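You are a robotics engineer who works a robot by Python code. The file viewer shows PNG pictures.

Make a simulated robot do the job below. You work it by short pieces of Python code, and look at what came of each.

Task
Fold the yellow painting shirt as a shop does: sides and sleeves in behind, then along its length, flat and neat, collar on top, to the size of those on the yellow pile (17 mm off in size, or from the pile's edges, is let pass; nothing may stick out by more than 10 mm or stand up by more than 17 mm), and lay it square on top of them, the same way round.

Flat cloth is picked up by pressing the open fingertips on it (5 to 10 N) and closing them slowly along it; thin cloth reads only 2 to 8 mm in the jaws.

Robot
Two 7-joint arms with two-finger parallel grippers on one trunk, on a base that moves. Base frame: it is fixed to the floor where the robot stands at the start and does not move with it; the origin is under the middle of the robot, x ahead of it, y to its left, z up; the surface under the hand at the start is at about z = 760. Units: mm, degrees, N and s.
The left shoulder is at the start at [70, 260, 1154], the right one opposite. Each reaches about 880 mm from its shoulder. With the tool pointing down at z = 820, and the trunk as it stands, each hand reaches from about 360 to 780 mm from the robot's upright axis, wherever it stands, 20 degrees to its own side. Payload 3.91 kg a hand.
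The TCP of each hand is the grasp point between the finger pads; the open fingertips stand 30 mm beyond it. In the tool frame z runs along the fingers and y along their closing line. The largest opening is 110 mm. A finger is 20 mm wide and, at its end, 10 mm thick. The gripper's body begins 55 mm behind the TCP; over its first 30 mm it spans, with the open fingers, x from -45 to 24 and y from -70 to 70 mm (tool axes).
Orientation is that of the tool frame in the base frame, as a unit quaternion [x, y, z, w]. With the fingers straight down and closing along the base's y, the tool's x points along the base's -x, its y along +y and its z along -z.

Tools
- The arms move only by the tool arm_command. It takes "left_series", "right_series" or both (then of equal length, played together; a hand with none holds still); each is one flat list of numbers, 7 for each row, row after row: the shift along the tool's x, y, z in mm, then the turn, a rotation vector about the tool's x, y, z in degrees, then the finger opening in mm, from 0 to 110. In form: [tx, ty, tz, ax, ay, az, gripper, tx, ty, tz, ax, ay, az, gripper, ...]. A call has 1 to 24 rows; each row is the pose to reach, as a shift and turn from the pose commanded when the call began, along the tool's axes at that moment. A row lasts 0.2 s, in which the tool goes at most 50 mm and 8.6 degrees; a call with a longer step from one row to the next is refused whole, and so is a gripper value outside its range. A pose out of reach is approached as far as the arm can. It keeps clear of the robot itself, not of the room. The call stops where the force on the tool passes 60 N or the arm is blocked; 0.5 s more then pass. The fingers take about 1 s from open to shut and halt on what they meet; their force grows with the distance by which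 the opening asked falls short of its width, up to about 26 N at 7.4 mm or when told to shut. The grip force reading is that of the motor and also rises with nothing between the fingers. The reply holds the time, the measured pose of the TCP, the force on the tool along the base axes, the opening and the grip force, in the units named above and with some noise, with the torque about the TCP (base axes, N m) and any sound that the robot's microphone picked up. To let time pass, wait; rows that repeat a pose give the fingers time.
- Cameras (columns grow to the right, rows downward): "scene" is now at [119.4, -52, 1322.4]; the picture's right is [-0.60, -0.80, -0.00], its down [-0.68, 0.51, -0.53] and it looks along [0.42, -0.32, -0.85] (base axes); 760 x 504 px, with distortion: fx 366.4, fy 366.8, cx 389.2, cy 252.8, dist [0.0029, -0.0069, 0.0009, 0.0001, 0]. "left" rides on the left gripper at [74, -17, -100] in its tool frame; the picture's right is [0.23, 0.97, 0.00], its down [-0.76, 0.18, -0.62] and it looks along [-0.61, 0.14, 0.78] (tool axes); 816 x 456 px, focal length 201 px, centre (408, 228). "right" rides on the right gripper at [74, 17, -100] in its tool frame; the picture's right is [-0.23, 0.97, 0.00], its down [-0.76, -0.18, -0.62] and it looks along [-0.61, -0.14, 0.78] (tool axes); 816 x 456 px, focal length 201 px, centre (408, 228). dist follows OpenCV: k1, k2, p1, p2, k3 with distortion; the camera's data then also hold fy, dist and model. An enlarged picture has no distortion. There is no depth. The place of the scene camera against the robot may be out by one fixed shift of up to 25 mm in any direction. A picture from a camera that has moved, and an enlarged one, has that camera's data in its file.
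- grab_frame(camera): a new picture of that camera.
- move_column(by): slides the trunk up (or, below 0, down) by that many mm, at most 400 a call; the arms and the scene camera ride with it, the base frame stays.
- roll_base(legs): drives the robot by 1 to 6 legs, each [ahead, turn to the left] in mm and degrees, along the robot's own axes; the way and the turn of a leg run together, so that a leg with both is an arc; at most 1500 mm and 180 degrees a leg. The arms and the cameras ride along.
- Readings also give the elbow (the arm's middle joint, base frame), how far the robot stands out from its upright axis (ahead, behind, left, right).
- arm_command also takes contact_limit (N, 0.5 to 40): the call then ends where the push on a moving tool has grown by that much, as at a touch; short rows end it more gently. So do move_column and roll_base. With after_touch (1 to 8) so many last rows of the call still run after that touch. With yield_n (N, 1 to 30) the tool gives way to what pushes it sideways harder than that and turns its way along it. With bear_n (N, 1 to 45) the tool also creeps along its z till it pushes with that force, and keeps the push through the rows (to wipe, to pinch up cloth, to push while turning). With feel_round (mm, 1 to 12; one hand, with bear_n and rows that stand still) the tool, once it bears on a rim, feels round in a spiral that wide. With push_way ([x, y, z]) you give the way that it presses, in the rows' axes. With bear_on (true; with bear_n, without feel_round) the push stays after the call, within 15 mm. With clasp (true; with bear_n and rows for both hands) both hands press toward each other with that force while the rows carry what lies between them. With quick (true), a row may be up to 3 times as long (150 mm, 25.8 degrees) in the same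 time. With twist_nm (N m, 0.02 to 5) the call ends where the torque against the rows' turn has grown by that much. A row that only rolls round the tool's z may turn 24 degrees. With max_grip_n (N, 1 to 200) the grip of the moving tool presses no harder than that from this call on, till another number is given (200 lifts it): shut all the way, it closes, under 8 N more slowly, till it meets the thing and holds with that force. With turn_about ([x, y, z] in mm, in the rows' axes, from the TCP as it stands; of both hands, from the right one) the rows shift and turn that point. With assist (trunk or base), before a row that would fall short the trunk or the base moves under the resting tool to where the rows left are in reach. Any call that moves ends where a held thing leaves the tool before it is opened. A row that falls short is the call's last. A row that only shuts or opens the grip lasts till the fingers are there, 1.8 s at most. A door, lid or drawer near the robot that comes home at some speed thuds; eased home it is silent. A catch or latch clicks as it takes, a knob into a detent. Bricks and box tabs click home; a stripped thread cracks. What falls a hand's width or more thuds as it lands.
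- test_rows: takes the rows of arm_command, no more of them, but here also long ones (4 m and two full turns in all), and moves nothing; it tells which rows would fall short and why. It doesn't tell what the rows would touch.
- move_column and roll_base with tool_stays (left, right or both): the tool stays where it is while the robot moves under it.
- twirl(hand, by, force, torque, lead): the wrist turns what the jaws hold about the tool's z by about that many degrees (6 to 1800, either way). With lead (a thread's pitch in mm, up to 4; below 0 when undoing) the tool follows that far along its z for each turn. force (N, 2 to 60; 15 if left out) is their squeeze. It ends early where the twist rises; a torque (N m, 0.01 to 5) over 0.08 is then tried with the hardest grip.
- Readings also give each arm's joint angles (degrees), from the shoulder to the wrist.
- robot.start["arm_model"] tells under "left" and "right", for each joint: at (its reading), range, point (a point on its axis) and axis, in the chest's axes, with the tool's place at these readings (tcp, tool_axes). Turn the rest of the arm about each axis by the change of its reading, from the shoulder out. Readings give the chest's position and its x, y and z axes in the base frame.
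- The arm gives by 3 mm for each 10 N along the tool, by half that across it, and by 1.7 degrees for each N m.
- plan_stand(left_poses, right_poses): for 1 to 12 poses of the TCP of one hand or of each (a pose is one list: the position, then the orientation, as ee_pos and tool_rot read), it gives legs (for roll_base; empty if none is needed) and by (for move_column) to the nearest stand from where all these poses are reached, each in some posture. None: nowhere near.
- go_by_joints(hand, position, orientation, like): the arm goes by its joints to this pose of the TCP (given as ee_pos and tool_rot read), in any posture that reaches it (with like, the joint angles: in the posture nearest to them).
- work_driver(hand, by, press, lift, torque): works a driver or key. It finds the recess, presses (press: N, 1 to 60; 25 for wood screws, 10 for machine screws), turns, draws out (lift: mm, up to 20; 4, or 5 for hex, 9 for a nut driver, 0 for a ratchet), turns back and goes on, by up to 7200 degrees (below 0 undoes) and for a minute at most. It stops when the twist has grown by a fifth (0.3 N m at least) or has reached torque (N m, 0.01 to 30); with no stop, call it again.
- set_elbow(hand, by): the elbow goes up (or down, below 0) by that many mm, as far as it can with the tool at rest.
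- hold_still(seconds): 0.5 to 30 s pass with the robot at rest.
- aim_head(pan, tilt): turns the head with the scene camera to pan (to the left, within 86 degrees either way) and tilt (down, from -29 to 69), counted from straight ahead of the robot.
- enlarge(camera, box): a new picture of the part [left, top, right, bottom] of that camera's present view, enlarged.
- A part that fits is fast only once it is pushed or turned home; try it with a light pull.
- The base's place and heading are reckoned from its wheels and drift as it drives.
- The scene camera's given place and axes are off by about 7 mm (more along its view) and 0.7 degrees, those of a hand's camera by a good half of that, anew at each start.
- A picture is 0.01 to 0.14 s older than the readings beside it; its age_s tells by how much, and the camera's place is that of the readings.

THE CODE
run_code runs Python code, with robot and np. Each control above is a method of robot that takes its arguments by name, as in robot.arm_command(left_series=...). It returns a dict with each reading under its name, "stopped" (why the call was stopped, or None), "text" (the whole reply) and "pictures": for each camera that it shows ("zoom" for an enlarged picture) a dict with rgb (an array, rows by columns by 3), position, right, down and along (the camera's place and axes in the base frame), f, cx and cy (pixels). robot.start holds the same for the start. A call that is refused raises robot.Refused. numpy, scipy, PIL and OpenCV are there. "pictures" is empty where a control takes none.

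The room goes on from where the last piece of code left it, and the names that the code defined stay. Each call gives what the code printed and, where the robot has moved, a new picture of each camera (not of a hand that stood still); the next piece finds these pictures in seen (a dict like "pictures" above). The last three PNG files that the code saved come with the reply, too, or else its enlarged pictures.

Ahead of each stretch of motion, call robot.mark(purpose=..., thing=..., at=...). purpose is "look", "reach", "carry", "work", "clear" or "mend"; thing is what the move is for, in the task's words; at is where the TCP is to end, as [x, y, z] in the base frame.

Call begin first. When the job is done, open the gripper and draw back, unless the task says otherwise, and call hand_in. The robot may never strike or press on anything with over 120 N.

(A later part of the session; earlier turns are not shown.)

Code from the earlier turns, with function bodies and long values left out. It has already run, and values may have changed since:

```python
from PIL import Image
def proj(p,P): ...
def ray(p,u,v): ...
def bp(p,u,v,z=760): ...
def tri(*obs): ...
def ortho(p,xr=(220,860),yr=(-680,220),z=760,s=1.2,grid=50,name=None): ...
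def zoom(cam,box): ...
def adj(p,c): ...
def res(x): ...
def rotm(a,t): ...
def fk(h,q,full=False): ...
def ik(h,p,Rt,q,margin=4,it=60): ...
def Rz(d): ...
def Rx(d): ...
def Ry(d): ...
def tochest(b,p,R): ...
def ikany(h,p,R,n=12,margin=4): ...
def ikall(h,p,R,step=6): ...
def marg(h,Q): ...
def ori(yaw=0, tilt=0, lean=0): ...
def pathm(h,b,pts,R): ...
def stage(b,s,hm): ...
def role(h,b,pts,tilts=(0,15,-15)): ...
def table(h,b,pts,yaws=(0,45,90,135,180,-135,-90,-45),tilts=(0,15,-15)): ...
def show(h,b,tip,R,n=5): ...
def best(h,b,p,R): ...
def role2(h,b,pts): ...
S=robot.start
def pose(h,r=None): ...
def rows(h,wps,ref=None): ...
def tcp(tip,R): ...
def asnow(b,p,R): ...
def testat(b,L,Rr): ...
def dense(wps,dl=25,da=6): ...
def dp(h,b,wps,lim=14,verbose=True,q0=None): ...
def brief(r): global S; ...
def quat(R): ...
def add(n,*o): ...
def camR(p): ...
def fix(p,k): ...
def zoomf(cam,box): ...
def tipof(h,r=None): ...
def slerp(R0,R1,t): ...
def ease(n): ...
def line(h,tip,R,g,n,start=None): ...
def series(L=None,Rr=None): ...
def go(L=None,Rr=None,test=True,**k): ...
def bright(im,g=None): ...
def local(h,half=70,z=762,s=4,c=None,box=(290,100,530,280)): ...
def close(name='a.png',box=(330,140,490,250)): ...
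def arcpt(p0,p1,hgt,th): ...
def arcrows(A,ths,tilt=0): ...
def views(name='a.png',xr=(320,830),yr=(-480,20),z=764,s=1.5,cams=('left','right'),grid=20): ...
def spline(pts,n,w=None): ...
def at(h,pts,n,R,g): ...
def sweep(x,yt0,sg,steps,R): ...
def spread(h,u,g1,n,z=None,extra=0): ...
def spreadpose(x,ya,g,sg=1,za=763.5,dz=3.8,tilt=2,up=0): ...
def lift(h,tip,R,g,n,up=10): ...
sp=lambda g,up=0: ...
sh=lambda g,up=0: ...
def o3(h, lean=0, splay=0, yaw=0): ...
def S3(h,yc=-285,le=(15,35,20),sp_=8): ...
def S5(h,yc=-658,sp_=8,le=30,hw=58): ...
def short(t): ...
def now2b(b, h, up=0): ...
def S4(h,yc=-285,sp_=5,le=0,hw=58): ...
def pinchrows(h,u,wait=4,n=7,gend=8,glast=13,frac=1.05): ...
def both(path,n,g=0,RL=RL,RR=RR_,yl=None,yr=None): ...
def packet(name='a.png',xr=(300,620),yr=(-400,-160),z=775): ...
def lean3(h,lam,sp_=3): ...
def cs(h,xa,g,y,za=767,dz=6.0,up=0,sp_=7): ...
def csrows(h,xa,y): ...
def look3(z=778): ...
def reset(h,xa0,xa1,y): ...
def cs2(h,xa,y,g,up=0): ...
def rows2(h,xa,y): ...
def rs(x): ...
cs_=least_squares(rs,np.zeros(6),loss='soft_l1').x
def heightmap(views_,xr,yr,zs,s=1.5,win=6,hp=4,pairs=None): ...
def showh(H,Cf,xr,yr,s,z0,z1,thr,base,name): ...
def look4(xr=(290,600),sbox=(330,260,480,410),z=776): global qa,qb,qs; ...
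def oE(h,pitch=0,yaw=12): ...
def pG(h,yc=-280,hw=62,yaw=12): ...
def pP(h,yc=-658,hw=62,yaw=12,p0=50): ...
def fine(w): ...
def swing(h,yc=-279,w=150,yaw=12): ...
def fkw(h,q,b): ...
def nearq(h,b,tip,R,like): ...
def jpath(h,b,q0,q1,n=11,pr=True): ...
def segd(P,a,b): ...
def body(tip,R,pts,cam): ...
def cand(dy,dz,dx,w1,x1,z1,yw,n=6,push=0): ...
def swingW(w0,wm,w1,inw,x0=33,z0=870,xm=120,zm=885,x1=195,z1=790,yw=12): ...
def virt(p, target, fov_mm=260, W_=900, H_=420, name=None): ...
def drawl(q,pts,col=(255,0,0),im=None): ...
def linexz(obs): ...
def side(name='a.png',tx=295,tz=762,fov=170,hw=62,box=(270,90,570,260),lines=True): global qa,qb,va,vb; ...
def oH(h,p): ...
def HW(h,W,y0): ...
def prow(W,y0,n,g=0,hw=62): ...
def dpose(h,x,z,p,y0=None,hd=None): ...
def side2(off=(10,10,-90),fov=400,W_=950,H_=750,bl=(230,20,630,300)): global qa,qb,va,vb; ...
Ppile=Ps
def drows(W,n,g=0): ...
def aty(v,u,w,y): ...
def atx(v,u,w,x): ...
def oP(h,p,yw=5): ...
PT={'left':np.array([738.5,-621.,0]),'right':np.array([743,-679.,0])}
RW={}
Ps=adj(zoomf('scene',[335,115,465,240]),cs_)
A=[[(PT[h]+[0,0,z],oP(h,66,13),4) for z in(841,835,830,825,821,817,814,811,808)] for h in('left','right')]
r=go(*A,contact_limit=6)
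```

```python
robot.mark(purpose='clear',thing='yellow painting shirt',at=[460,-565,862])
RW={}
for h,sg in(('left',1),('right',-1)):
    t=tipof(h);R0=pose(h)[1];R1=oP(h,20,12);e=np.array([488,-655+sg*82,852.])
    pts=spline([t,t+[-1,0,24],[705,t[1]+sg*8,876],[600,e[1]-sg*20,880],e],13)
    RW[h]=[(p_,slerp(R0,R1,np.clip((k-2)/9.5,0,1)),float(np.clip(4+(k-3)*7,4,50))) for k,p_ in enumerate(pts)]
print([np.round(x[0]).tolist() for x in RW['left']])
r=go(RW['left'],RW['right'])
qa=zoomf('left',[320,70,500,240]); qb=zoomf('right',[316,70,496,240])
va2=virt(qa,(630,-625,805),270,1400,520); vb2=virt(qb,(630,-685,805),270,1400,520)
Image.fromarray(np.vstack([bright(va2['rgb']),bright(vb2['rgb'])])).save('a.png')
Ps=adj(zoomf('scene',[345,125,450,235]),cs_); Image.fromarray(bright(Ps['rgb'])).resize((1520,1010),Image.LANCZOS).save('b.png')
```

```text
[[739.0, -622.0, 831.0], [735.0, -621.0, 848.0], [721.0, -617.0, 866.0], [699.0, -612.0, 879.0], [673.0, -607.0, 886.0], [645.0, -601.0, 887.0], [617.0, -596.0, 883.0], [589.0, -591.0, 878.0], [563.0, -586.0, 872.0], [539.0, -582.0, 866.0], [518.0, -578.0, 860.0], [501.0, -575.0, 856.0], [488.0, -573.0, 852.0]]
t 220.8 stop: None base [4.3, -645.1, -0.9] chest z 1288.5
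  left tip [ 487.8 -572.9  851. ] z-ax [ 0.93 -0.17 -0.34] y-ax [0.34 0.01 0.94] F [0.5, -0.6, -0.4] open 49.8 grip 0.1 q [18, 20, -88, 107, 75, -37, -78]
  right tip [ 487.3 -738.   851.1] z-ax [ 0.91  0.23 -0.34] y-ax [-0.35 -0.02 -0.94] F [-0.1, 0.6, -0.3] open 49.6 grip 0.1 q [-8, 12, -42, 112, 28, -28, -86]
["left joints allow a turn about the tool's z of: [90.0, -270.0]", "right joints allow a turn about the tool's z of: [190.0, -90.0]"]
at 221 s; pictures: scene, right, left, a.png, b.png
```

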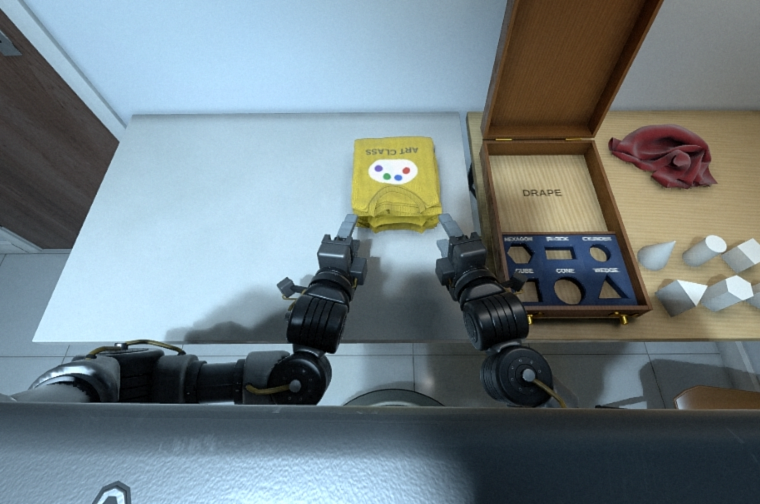

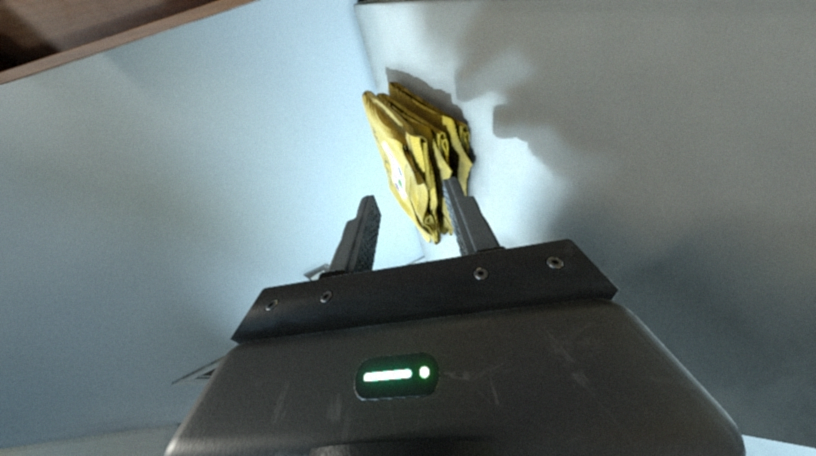

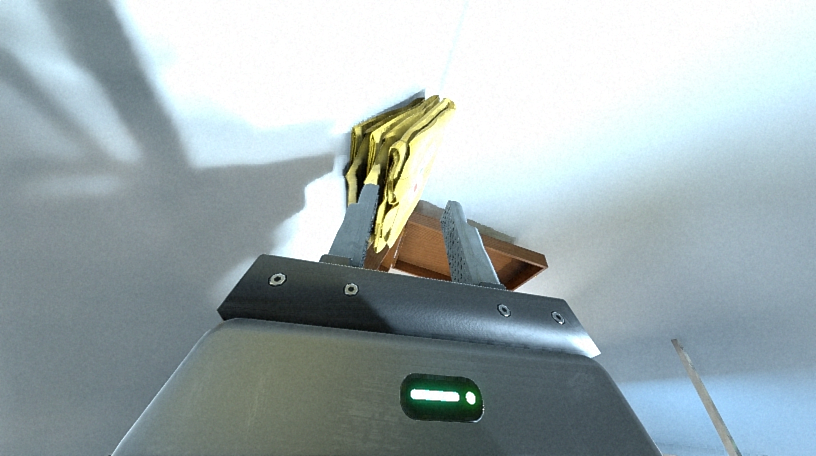

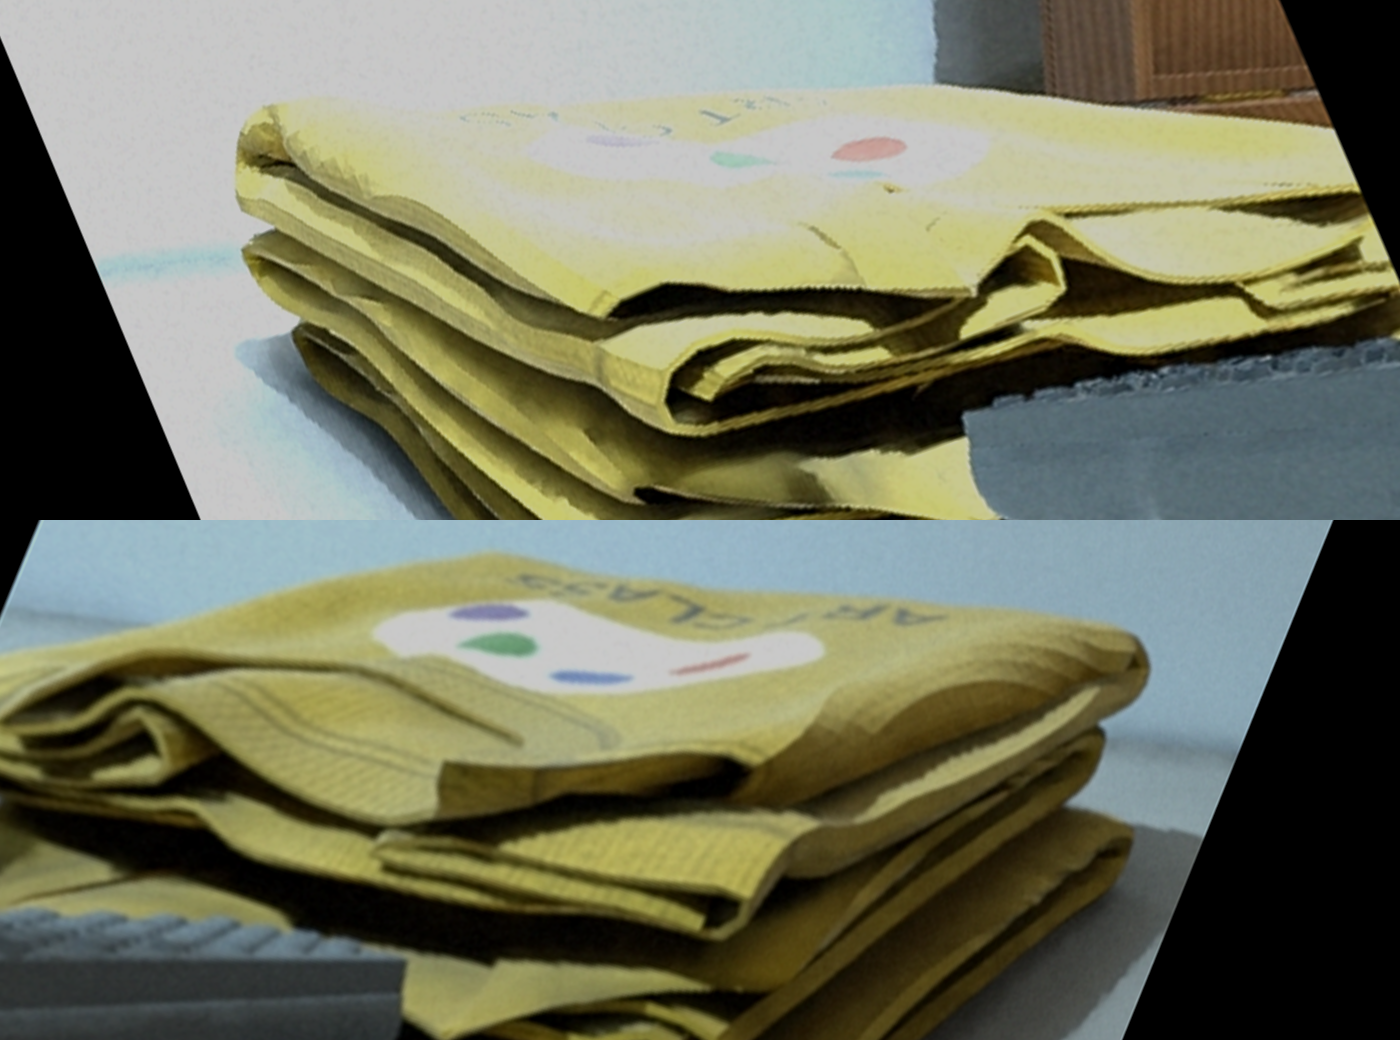

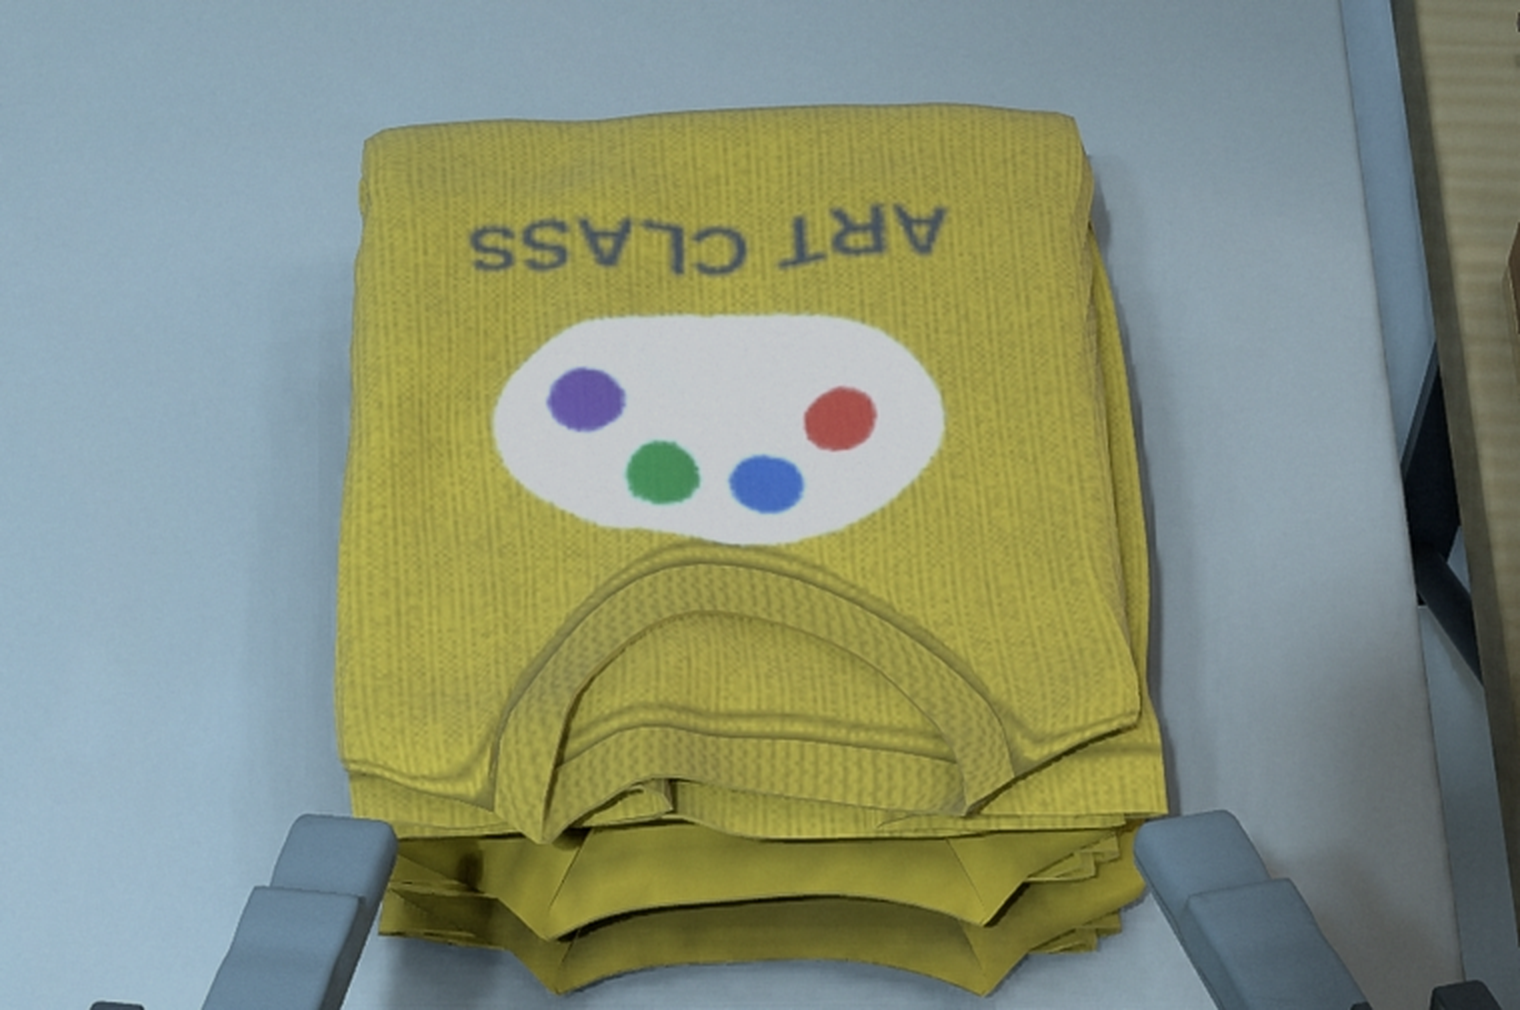

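```python
M={}
for n,obs in dict(colL=[(va2,968,293),(Ps,270,420.5)],colR=[(vb2,441,245),(Ps,483.5,406.5)],shL=[(va2,607,316),(Ps,171.5,383)],shR=[(vb2,750,245),(Ps,569,361)],
  hemL=[(va2,668,378),(Ps,177.5,410)],hemR=[(vb2,750,385),(Ps,583,406)],farL=[(va2,265,104),(Ps,186,67.5)],farR=[(vb2,1140,120),(Ps,536.5,58.5)],
  purple=[(va2,617,141),(vb2,489,92),(Ps,293,199.5)],green=[(va2,738,160),(vb2,500,124),(Ps,331,236)],red=[(va2,868,149),(vb2,710,144),(Ps,420,209.5)],blue=[(va2,857,174),(vb2,591,157),(Ps,383.5,242)],
  hump=[(va2,1038,218),(vb2,150,168),(Ps,333,389)],
  pcolR=[(vb2,440,516),(Ps,493,462)],pshL=[(va2,637,492),(Ps,190,418)]).items():
    X,e=tri(*obs); M[n]=X; print(n,X.round(1),e)
for u,w in[(300,97),(400,105),(500,106),(600,99),(700,92),(800,87),(920,86)]: print('L',atx(va2,u,w,730))
for u,w in[(500,33),(600,46),(700,63),(800,73),(900,80),(1000,88),(1100,103)]: print('R',atx(vb2,u,w,730))
def aty(v,u,w,y):
    d=ray(v,u,w); return (v['position']+d*(y-v['position'][1])/d[1]).round(1)
print('left side profile seen from right'); 
for u,w in[(50,130),(150,105),(250,80),(350,57),(450,38)]: print(aty(vb2,u,w,-580),aty(vb2,u,w,-610))
print('right side profile seen from left')
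for u,w in[(950,87),(1050,98),(1150,108),(1250,120),(1330,128)]: print(aty(va2,u,w,-720),aty(va2,u,w,-700))
Image.fromarray(np.hstack([bright(ortho(Ppile,xr=(510,790),yr=(-780,-540),z=797,s=3,grid=20)),bright(ortho(Ps,xr=(496,776),yr=(-780,-540),z=820,s=3,grid=20))])).save('c.png')
```

```text
colL [ 529.6 -607.2  821.9] [0.7, 0.7]
colR [ 535.  -700.1  828. ] [2.4, 2.4]
shL [ 550.5 -564.2  819.8] [1.3, 1.3]
shR [ 555.9 -737.3  829.2] [1.0, 1.0]
hemL [ 539.8 -567.   814.1] [1.6, 1.6]
hemR [ 542.8 -744.5  814.4] [1.4, 1.4]
farL [ 725.8 -565.8  829.6] [2.2, 2.2]
farR [ 741.  -735.3  820.9] [1.4, 1.4]
purple [ 648.8 -616.8  827.9] [1.5, 2.9, 1.7]
green [ 630.5 -634.1  824.8] [1.1, 2.9, 2.0]
red [ 646.4 -675.7  822.3] [1.5, 2.5, 1.5]
blue [ 628.2 -659.1  820.9] [1.9, 2.5, 1.8]
hump [ 543.7 -633.4  828.7] [2.2, 3.1, 1.8]
pcolR [ 527.5 -705.7  793.3] [1.4, 1.4]
pshL [ 549.7 -569.2  794.5] [0.0, 0.0]
L [ 730.  -577.   829.4]
L [ 730.  -600.6  826.2]
L [ 730.  -626.   824.4]
L [ 730.  -653.2  824.6]
L [ 730.  -682.3  824.8]
L [ 730.  -713.6  824.4]
L [ 730.  -754.4  822.6]
R [ 730.  -557.4  833. ]
R [ 730.  -591.8  831.4]
R [ 730.  -623.6  828.8]
R [ 730.  -653.2  828.1]
R [ 730.  -680.7  828.2]
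R [ 730.  -706.3  828.1]
R [ 730.  -730.4  826.4]
left side profile seen from right
[ 566.  -580.   830.3] [ 544.3 -610.   835.9]
[ 589.5 -580.   832.1] [ 565.1 -610.   837.4]
[ 616.1 -580.   834.1] [ 588.7 -610.   839.3]
[ 646.7 -580.   836. ] [ 615.7 -610.   840.9]
[ 682.  -580.   837.2] [ 646.9 -610.   842. ]
right side profile seen from left
[ 673.9 -720.   829.3] [ 649.  -700.   832.6]
[ 638.6 -720.   830.1] [ 616.6 -700.   833.4]
[ 608.4 -720.   831. ] [ 589.  -700.   834.2]
[ 582.3 -720.   831.4] [ 565.  -700.   834.5]
[ 563.9 -720.   831.9] [ 548.2 -700.   835.1]
at 221 s; pictures: c.png
```

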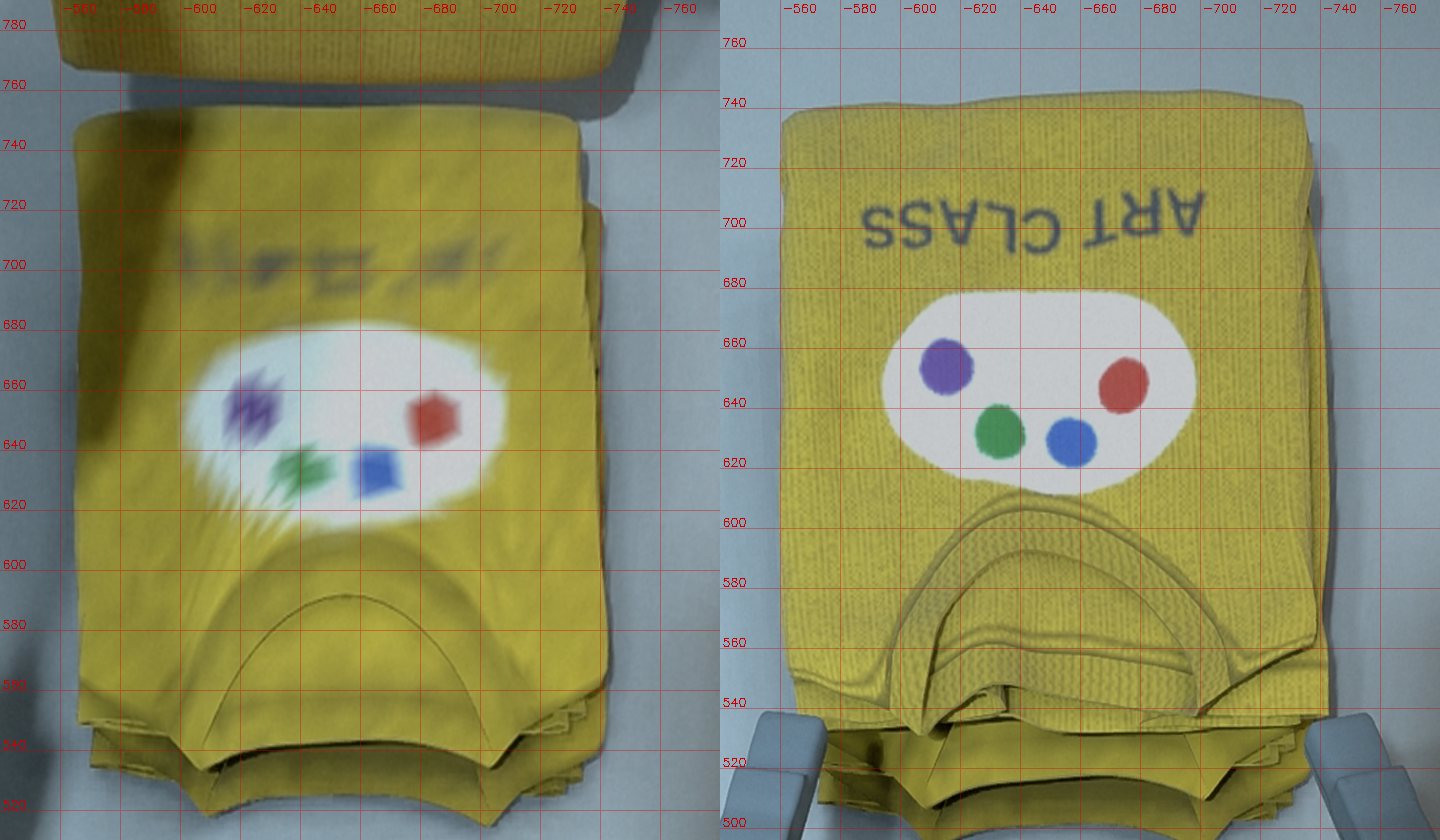

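```python
print('left edge top',[aty(va2,u,w,-564) for u,w in[(300,150),(400,200),(500,260),(590,300)]])
print('right edge top',[aty(vb2,u,w,-735) for u,w in[(820,190),(900,150),(1000,125),(1100,110)]])
print('collar band',[aty(vb2,u,w,y) for u,w,y in[(100,160,-609),(200,137,-613),(300,143,-622)]])
print('hem corner bottoms',aty(va2,690,433,-570),aty(vb2,715,418,-741))
bP=(S['chest position'][0],S['chest position'][1],S['robot x, y, heading'][2],S['chest position'][2])
for p_ in(84,90):
  for xc in(625,640):
    L=[((540,-578,900),oP('left',45,8)),((xc,-584,860),oP('left',p_,4)),((xc,-584,810),oP('left',p_,4)),((xc,-584,860),oP('left',p_,4)),((490,-570,900),oP('left',40,12))]
    Rr=[((540,-730,900),oP('right',45,8)),((xc+4,-718,860),oP('right',p_,4)),((xc+4,-718,810),oP('right',p_,4)),((xc+4,-718,860),oP('right',p_,4)),((490,-740,900),oP('right',40,12))]
    print(p_,xc,short(testat(bP,L,Rr)))
```

```text
left edge top [array([ 685.6, -564. ,  823.8]), array([ 625.7, -564. ,  822.8]), array([ 582.4, -564. ,  820.7]), array([ 552.4, -564. ,  821. ])]
right edge top [array([ 582.4, -735. ,  832.3]), array([ 610.5, -735. ,  834.1]), array([ 655., -735.,  832.]), array([ 715.4, -735. ,  827.1])]
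collar band [array([ 554.4, -609. ,  829.1]), array([ 573.1, -613. ,  830.8]), array([ 588.9, -622. ,  828.2])]
hem corner bottoms [ 536.6 -570.   806.5] [ 542.5 -741.   810.1]
84 625 left hand would fall short: row 1, 2, 3, 4, 5 (row 1: the arm would meet the robot's body; short by 5.0 mm and 1.0 degrees
84 640 left hand would fall short: row 1, 2, 3, 4, 5 (row 1: the arm would meet the robot's body; short by 5.0 mm and 1.0 degrees
90 625 left hand would fall short: row 1, 2, 3, 4, 5 (row 1: the arm would meet the robot's body; short by 5.0 mm and 1.0 degrees
90 640 left hand would fall short: row 1, 2, 3, 4, 5 (row 1: the arm would meet the robot's body; short by 5.0 mm and 1.0 degrees
at 221 s; pictures: scene
```

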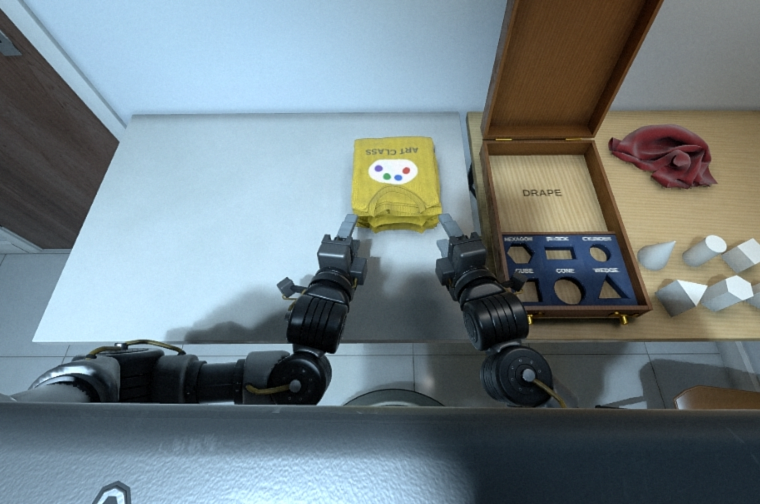

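```python
for p_ in(70,80,88):
  for mid in([(560,885,25),(640,880,50)],[(600,890,30),(670,890,55)],[(560,890,35)]):
    xc=640
    L=[((x,-580,z),oP('left',p,10)) for x,z,p in mid]+[((xc,-588,855),oP('left',p_,5)),((xc,-588,810),oP('left',p_,5)),((xc,-588,860),oP('left',p_,5)),((600,-575,900),oP('left',45,10)),((490,-570,880),oP('left',20,12))]
    Rr=[((x,-728,z),oP('right',p,10)) for x,z,p in mid]+[((xc,-720,855),oP('right',p_,5)),((xc,-720,810),oP('right',p_,5)),((xc,-720,860),oP('right',p_,5)),((600,-735,900),oP('right',45,10)),((490,-740,880),oP('right',20,12))]
    print(p_,mid,short(testat(bP,L,Rr)))
```

```text
70 [(560, 885, 25), (640, 880, 50)] every row is in reach
70 [(600, 890, 30), (670, 890, 55)] every row is in reach
70 [(560, 890, 35)] every row is in reach
80 [(560, 885, 25), (640, 880, 50)] every row is in reach
80 [(600, 890, 30), (670, 890, 55)] every row is in reach
80 [(560, 890, 35)] every row is in reach
88 [(560, 885, 25), (640, 880, 50)] every row is in reach
88 [(600, 890, 30), (670, 890, 55)] every row is in reach
88 [(560, 890, 35)] every row is in reach
at 221 s; pictures: scene
```

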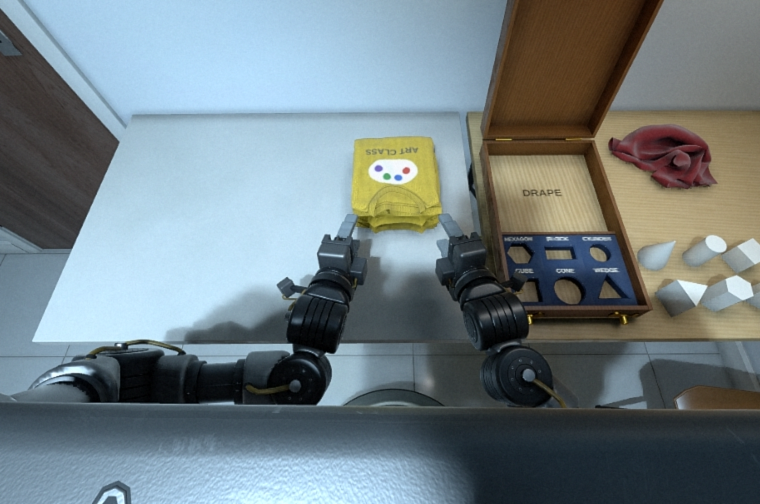

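```python
robot.mark(purpose='work',thing='yellow painting shirt',at=[648,-588,846])
PT={'left':np.array([648,-590.,0]),'right':np.array([632,-723.,0])}
RW={}
for h,sg in(('left',1),('right',-1)):
    t=tipof(h);R0=pose(h)[1];R1=oP(h,89,4);e=PT[h]
    pts=spline([t,[545,t[1]-sg*3,884],[608,(t[1]+e[1])/2,886],[e[0]-4,e[1],865],[e[0],e[1],846]],15)
    fr=[.01,.03,.07,.13,.21,.31,.42,.53,.64,.75,.85,.93,.98,1,1]
    RW[h]=[(p_,slerp(R0,R1,fr[k]),min(58,50+4*(k+1))) for k,p_ in enumerate(pts)]
print([np.round(x[0]).tolist() for x in RW['left']])
r=go(RW['left'],RW['right'])
if r and not r['stopped']:
    A=[[(PT[h]+[0,0,z],oP(h,89,4),58) for z in(840,835,830,825,821,818,815,812,809)] for h in('left','right')]
    r=go(*A,contact_limit=5)
    side2(off=(0,0,-5),fov=260,H_=650,bl=(230,80,590,280))
```

```text
[[494.0, -573.0, 856.0], [502.0, -574.0, 861.0], [512.0, -574.0, 868.0], [524.0, -575.0, 875.0], [536.0, -576.0, 881.0], [550.0, -576.0, 886.0], [566.0, -577.0, 889.0], [581.0, -578.0, 889.0], [598.0, -580.0, 888.0], [614.0, -583.0, 885.0], [628.0, -586.0, 879.0], [639.0, -589.0, 872.0], [645.0, -590.0, 863.0], [647.0, -590.0, 854.0], [648.0, -590.0, 846.0]]
t 224.3 stop: None base [4.2, -645.1, -0.9] chest z 1288.0
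  left tip [ 648.6 -590.9  846. ] z-ax [ 0.02 -0.07 -1.  ] y-ax [1.   0.03 0.02] F [0.2, -0.4, -0.6] open 58.0 grip 0.0 q [44, -15, -15, 54, 25, -98, -91]
  right tip [ 632.7 -721.   846.8] z-ax [ 0.02  0.07 -1.  ] y-ax [-1.   -0.04 -0.02] F [-0.1, 0.4, -0.2] open 57.6 grip 0.1 q [40, -13, -15, 61, 17, -101, -90]
["left joints allow a turn about the tool's z of: [180.0, -60.0]", "right joints allow a turn about the tool's z of: [100.0, -180.0]"]
t 227.1 stop: stopped in row 9 (right hand): the force on the tool changed by as much as was asked; the commanded pose now lies on the row's line, as far along as the tool got base [4.3, -645.1, -0.9] chest z 1287.9
  left tip [ 647.8 -590.1  813.3] z-ax [ 0.02 -0.07 -1.  ] y-ax [1.   0.04 0.02] F [0.0, 0.1, 2.3] open 57.8 grip 0.1 q [43, -16, -12, 48, 23, -92, -91]
  right tip [ 631.8 -723.4  812.7] z-ax [ 0.02  0.07 -1.  ] y-ax [-1.   -0.03 -0.02] F [0.3, 0.2, 3.0] open 57.6 grip 0.1 q [39, -14, -13, 56, 16, -95, -90]
["left joints allow a turn about the tool's z of: [170.0, -20.0]", "right joints allow a turn about the tool's z of: [50.0, -240.0]", "stopped in row 9 (right hand): the force on the tool changed by as much as was asked; the commanded pose now lies on the row's line, as far along as the tool got"]
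at 227 s; pictures: scene, right, left, a.png
```

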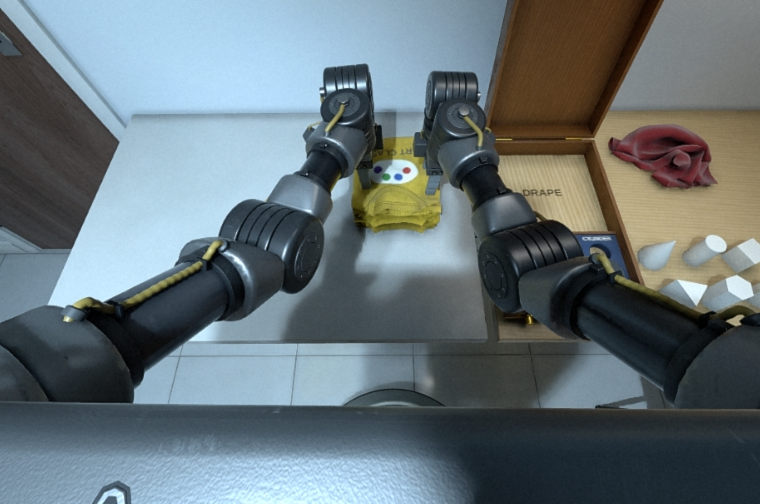

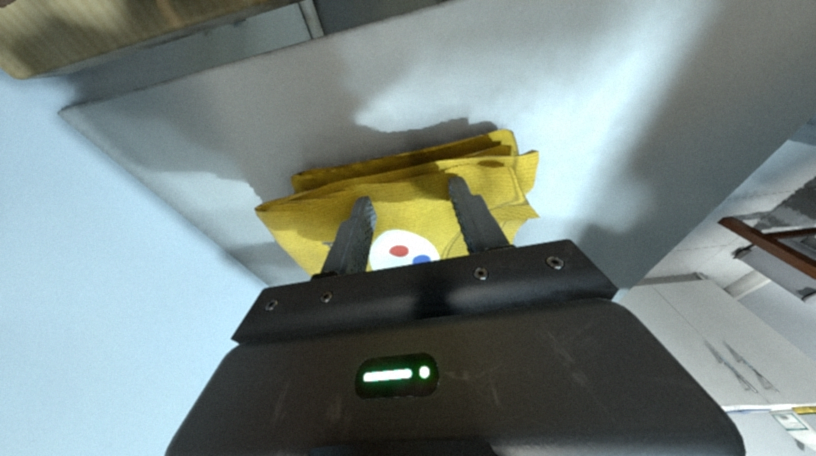

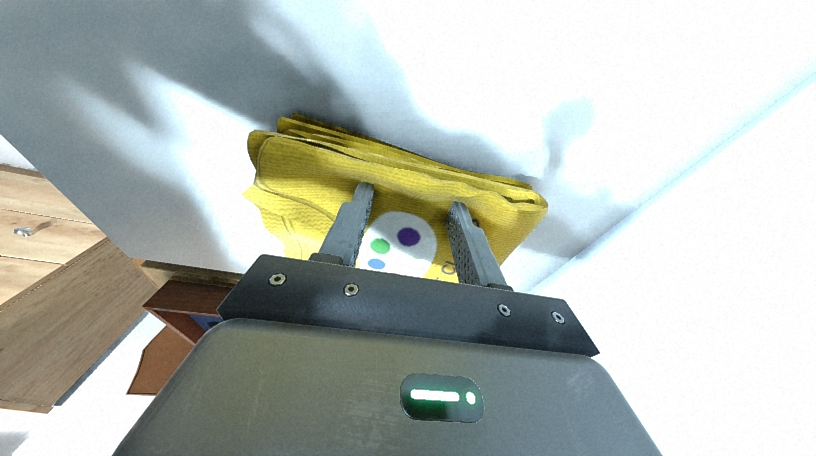

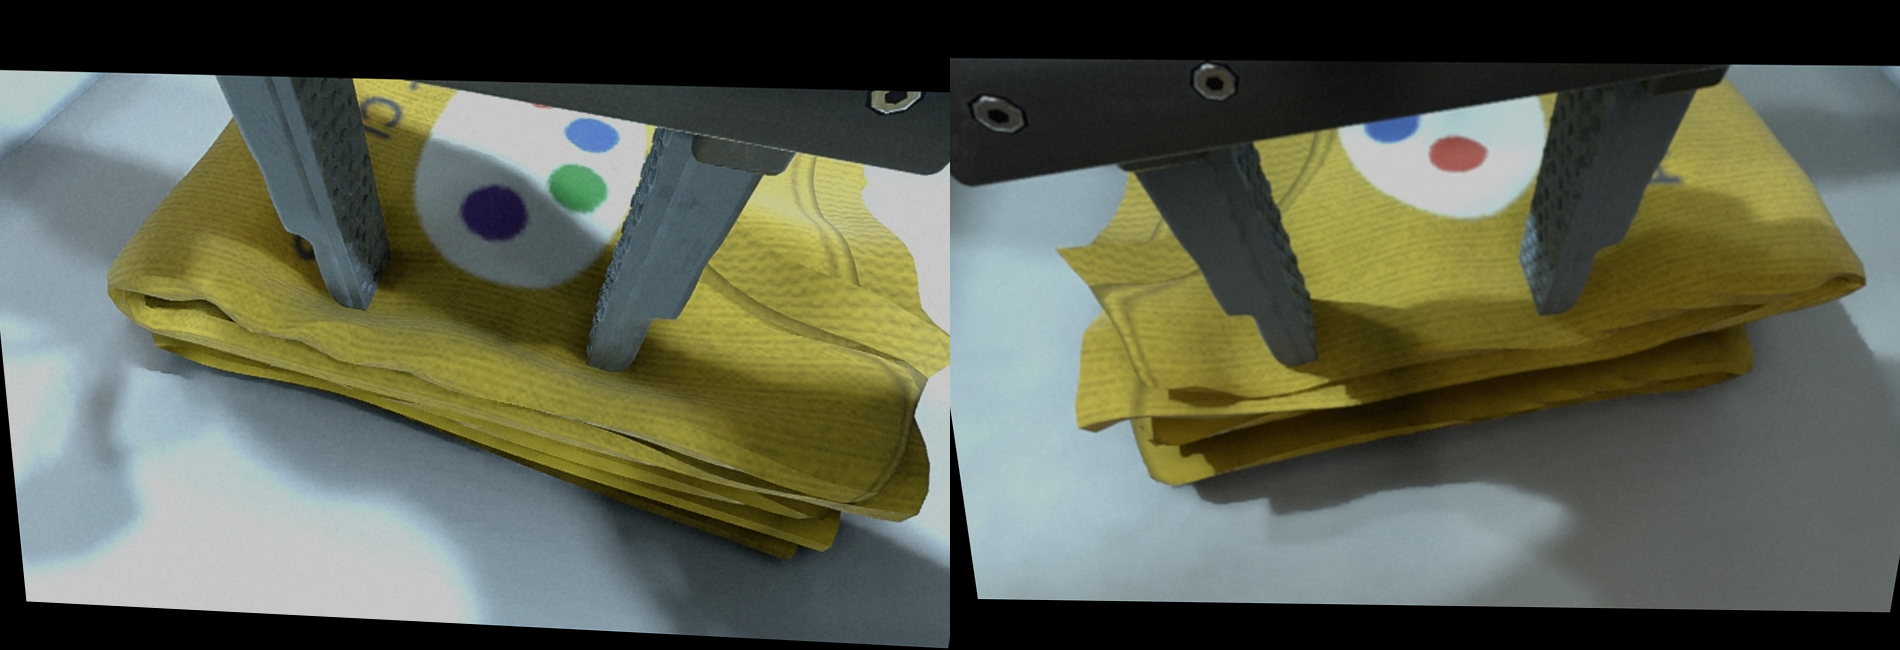

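```python
robot.mark(purpose='clear',thing='yellow painting shirt',at=[443,-561,866])
RW={}
for h,sg in(('left',1),('right',-1)):
    t=tipof(h);R0=pose(h)[1];R1=oP(h,20,12);e=np.array([470,-655+sg*88,856.])
    pts=spline([t,t+[0,0,28],[t[0]-22,t[1]+sg*4,880],[555,e[1]-sg*10,888],e],16)
    fr=[0,0,.04,.12,.22,.33,.44,.55,.66,.76,.85,.92,.96,.99,1,1]
    RW[h]=[(p_,slerp(R0,R1,fr[k]),58) for k,p_ in enumerate(pts)]
print([np.round(x[0]).tolist() for x in RW['left']])
r=go(RW['left'],RW['right'])
qa=zoomf('left',[320,70,500,250]); qb=zoomf('right',[316,70,496,250])
va2=virt(qa,(620,-640,805),290,1400,520); vb2=virt(qb,(620,-670,805),290,1400,520)
Image.fromarray(np.vstack([bright(va2['rgb']),bright(vb2['rgb'])])).save('a.png')
Ps=adj(zoomf('scene',[345,125,450,235]),cs_); Image.fromarray(bright(Ps['rgb'])).resize((1520,1010),Image.LANCZOS).save('b.png')
```

```text
[[648.0, -590.0, 822.0], [649.0, -590.0, 833.0], [647.0, -590.0, 846.0], [641.0, -589.0, 861.0], [632.0, -587.0, 874.0], [619.0, -585.0, 885.0], [602.0, -583.0, 890.0], [583.0, -580.0, 891.0], [564.0, -578.0, 890.0], [545.0, -576.0, 886.0], [528.0, -574.0, 881.0], [513.0, -572.0, 875.0], [499.0, -570.0, 870.0], [487.0, -569.0, 864.0], [478.0, -568.0, 860.0], [470.0, -567.0, 856.0]]
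t 230.8 stop: None base [4.3, -645.1, -0.9] chest z 1288.0
  left tip [ 470.  -566.2  854.4] z-ax [ 0.93 -0.18 -0.34] y-ax [0.34 0.01 0.94] F [0.0, -0.6, -0.7] open 58.0 grip 0.0 q [10, 20, -79, 111, 69, -33, -83]
  right tip [ 470.  -742.9  855.3] z-ax [ 0.91  0.24 -0.34] y-ax [-0.35 -0.01 -0.94] F [-0.2, 0.7, 0.0] open 57.6 grip 0.0 q [-8, 16, -48, 115, 34, -29, -86]
["left joints allow a turn about the tool's z of: [90.0, -270.0]", "right joints allow a turn about the tool's z of: [270.0, -90.0]"]
at 231 s; pictures: scene, right, left, a.png, b.png
```

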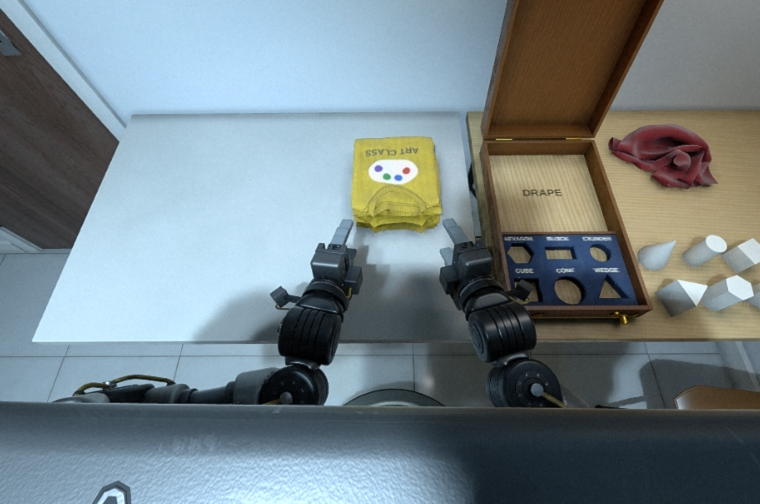

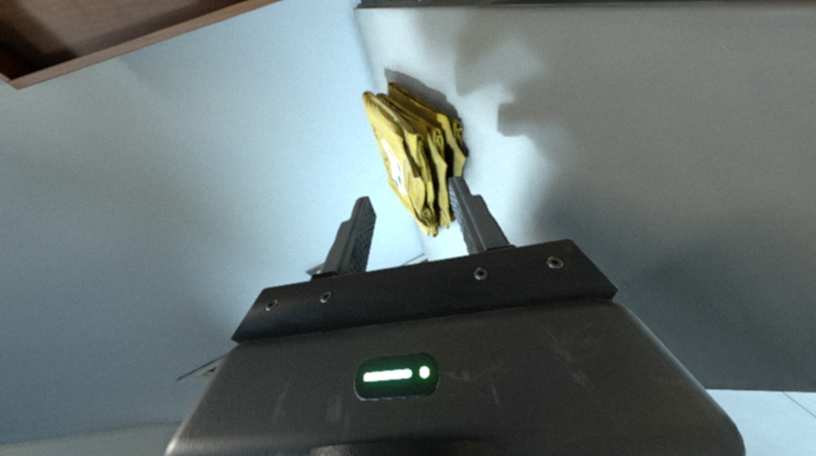

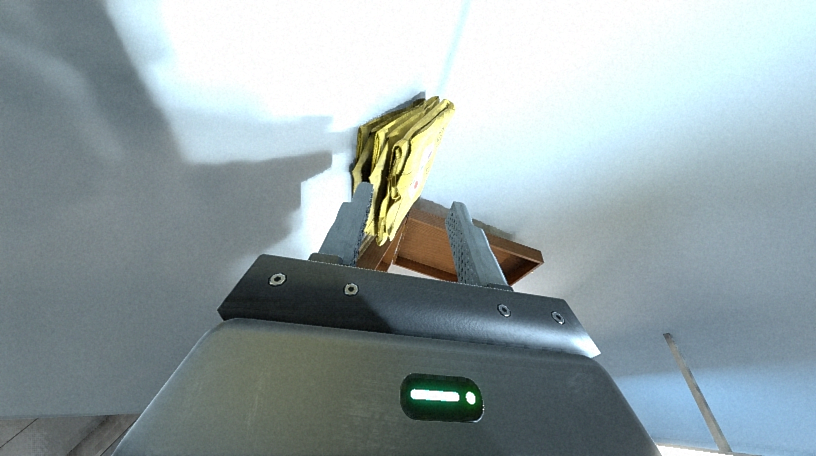

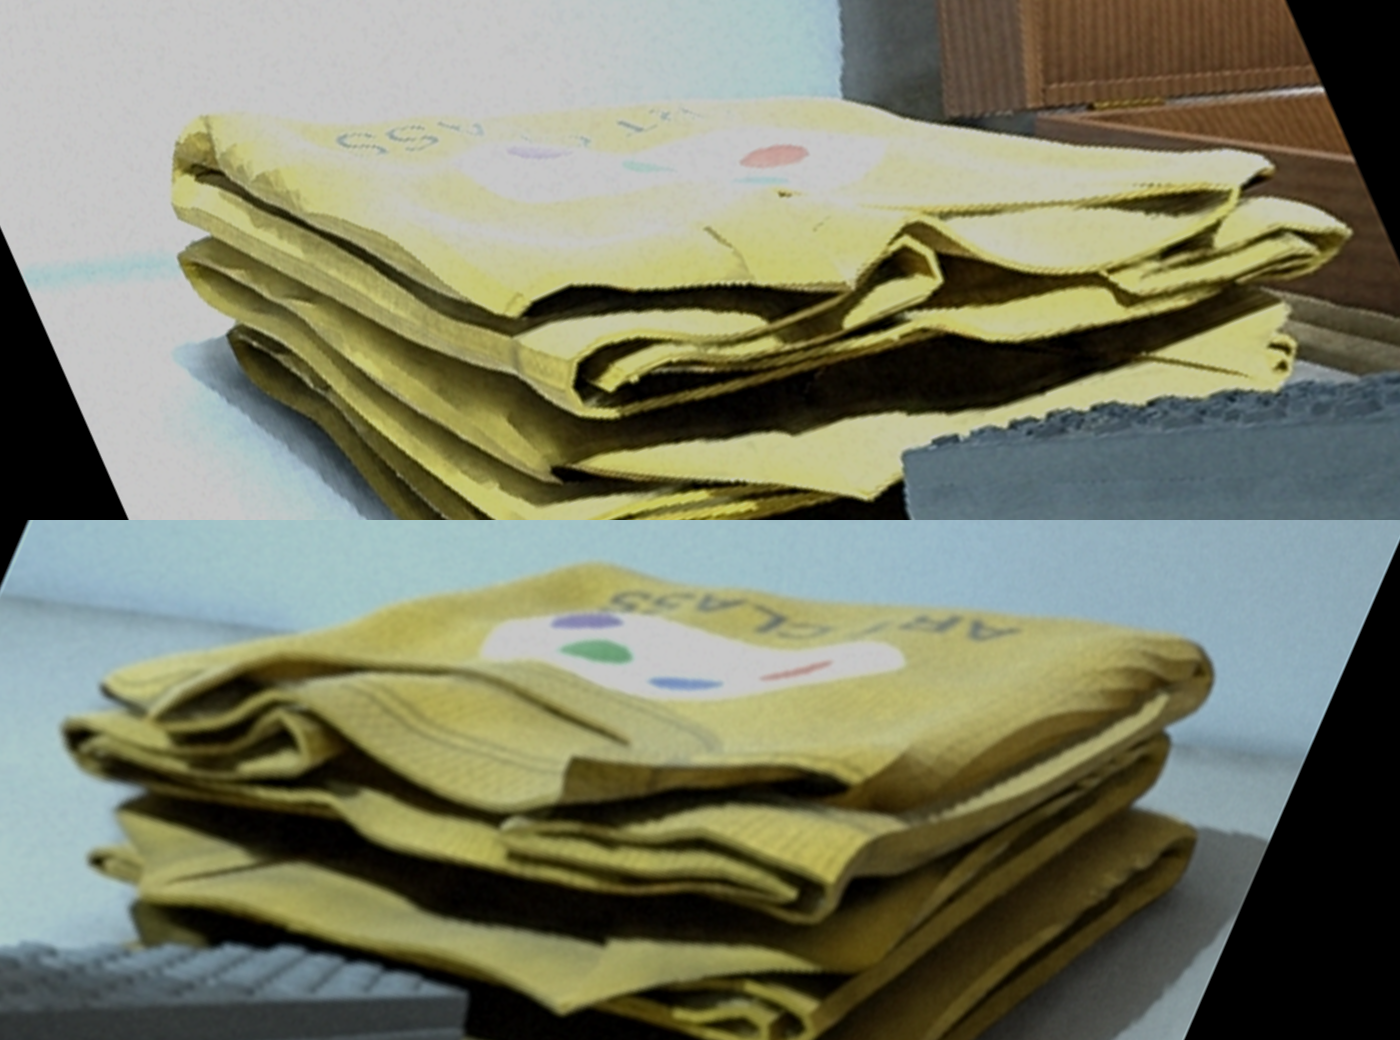

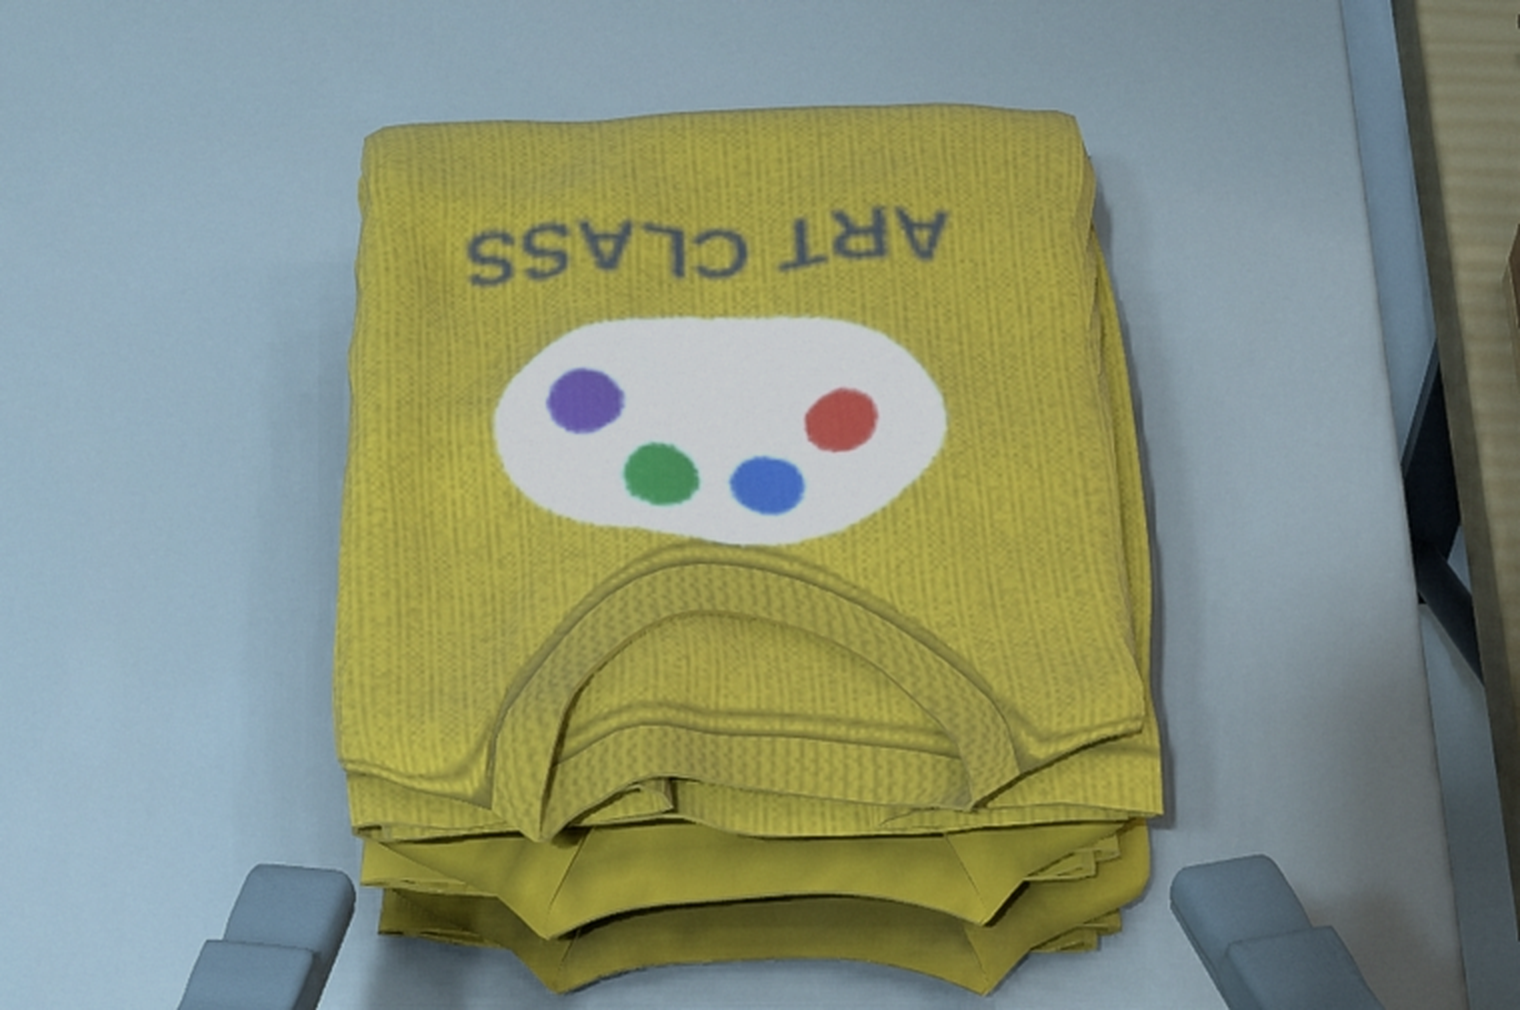

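```python
for n,obs in dict(colL=[(va2,848,288),(vb2,150,197),(Ps,269.5,420.5)],colR=[(va2,1238,188),(vb2,567,242),(Ps,485.5,404)],shL=[(va2,520,314),(vb2,102,168),(Ps,171,383)],shR=[(va2,1272,165),(vb2,862,265),(Ps,571,363)],
  hemL=[(va2,574,385),(vb2,65,210),(Ps,176,414)],hemR=[(va2,1351,233),(vb2,835,375),(Ps,580,406)],farL=[(va2,203,117),(Ps,186,67)],farR=[(vb2,1200,125),(Ps,537,58)],
  purple=[(va2,538,153),(vb2,587,101),(Ps,292.5,200)],blue=[(va2,762,180),(vb2,685,164),(Ps,384,242.5)],hump=[(va2,915,222),(vb2,290,178),(Ps,333,388)],
  pcolL=[(va2,870,498),(Ps,274,469)],pcolR=[(vb2,560,492),(Ps,493,462)],pshL=[(va2,555,470),(vb2,118,292)]).items():
    X,e=tri(*obs); print(n,X.round(1),e)
print('fold L cam',[atx(va2,u,w,730)[1:].tolist() for u,w in[(230,114),(400,116),(600,105),(750,99),(830,100)]])
print('fold R cam',[atx(vb2,u,w,730)[1:].tolist() for u,w in[(597,43),(700,65),(850,85),(1000,97),(1150,112)]])
print('left ridge',[aty(vb2,u,w,-580)[[0,2]].tolist() for u,w in[(170,133),(270,117),(350,100),(430,76),(520,62)]])
print('right ridge',[aty(va2,u,w,-722)[[0,2]].tolist() for u,w in[(900,115),(1000,135),(1100,147),(1220,151)]])
for u,w in[(0,0)]: 
    im=bright(ortho(Ps,xr=(500,780),yr=(-780,-540),z=820,s=3,grid=20)); Image.fromarray(im).save('c.png')
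```

```text
colL [ 531.1 -607.8  823. ] [2.5, 4.0, 2.1]
colR [ 535.7 -700.7  827.5] [1.0, 2.7, 2.0]
shL [ 552.  -564.5  820.6] [2.7, 3.7, 2.0]
shR [ 557.6 -739.1  825.4] [0.7, 2.0, 1.6]
hemL [ 540.7 -566.6  813.3] [3.5, 4.6, 2.1]
hemR [ 542.1 -743.5  813.6] [1.3, 1.9, 1.5]
farL [ 725.1 -566.   829.7] [2.5, 2.5]
farR [ 738.9 -735.   822.7] [1.4, 1.4]
purple [ 648.  -616.8  827.7] [2.0, 3.3, 1.8]
blue [ 627.4 -659.3  820.8] [2.1, 2.6, 1.9]
hump [ 543.8 -633.3  827.9] [2.1, 2.7, 1.4]
pcolL [ 523.9 -607.6  790.7] [0.6, 0.6]
pcolR [ 527.6 -705.7  792.7] [1.5, 1.5]
pshL [ 551.2 -569.8  796.1] [2.3, 2.3]
fold L cam [[-576.2, 828.4], [-619.4, 825.1], [-677.8, 824.4], [-727.9, 823.1], [-757.3, 821.0]]
fold R cam [[-558.7, 833.5], [-595.8, 829.4], [-644.6, 827.3], [-687.9, 827.5], [-726.6, 826.9]]
left ridge [[560.5, 831.4], [586.5, 831.4], [610.0, 832.3], [636.4, 835.0], [669.8, 835.1]]
right ridge [[655.1, 826.3], [619.1, 825.3], [588.3, 826.1], [556.9, 829.0]]
at 231 s; pictures: c.png
```

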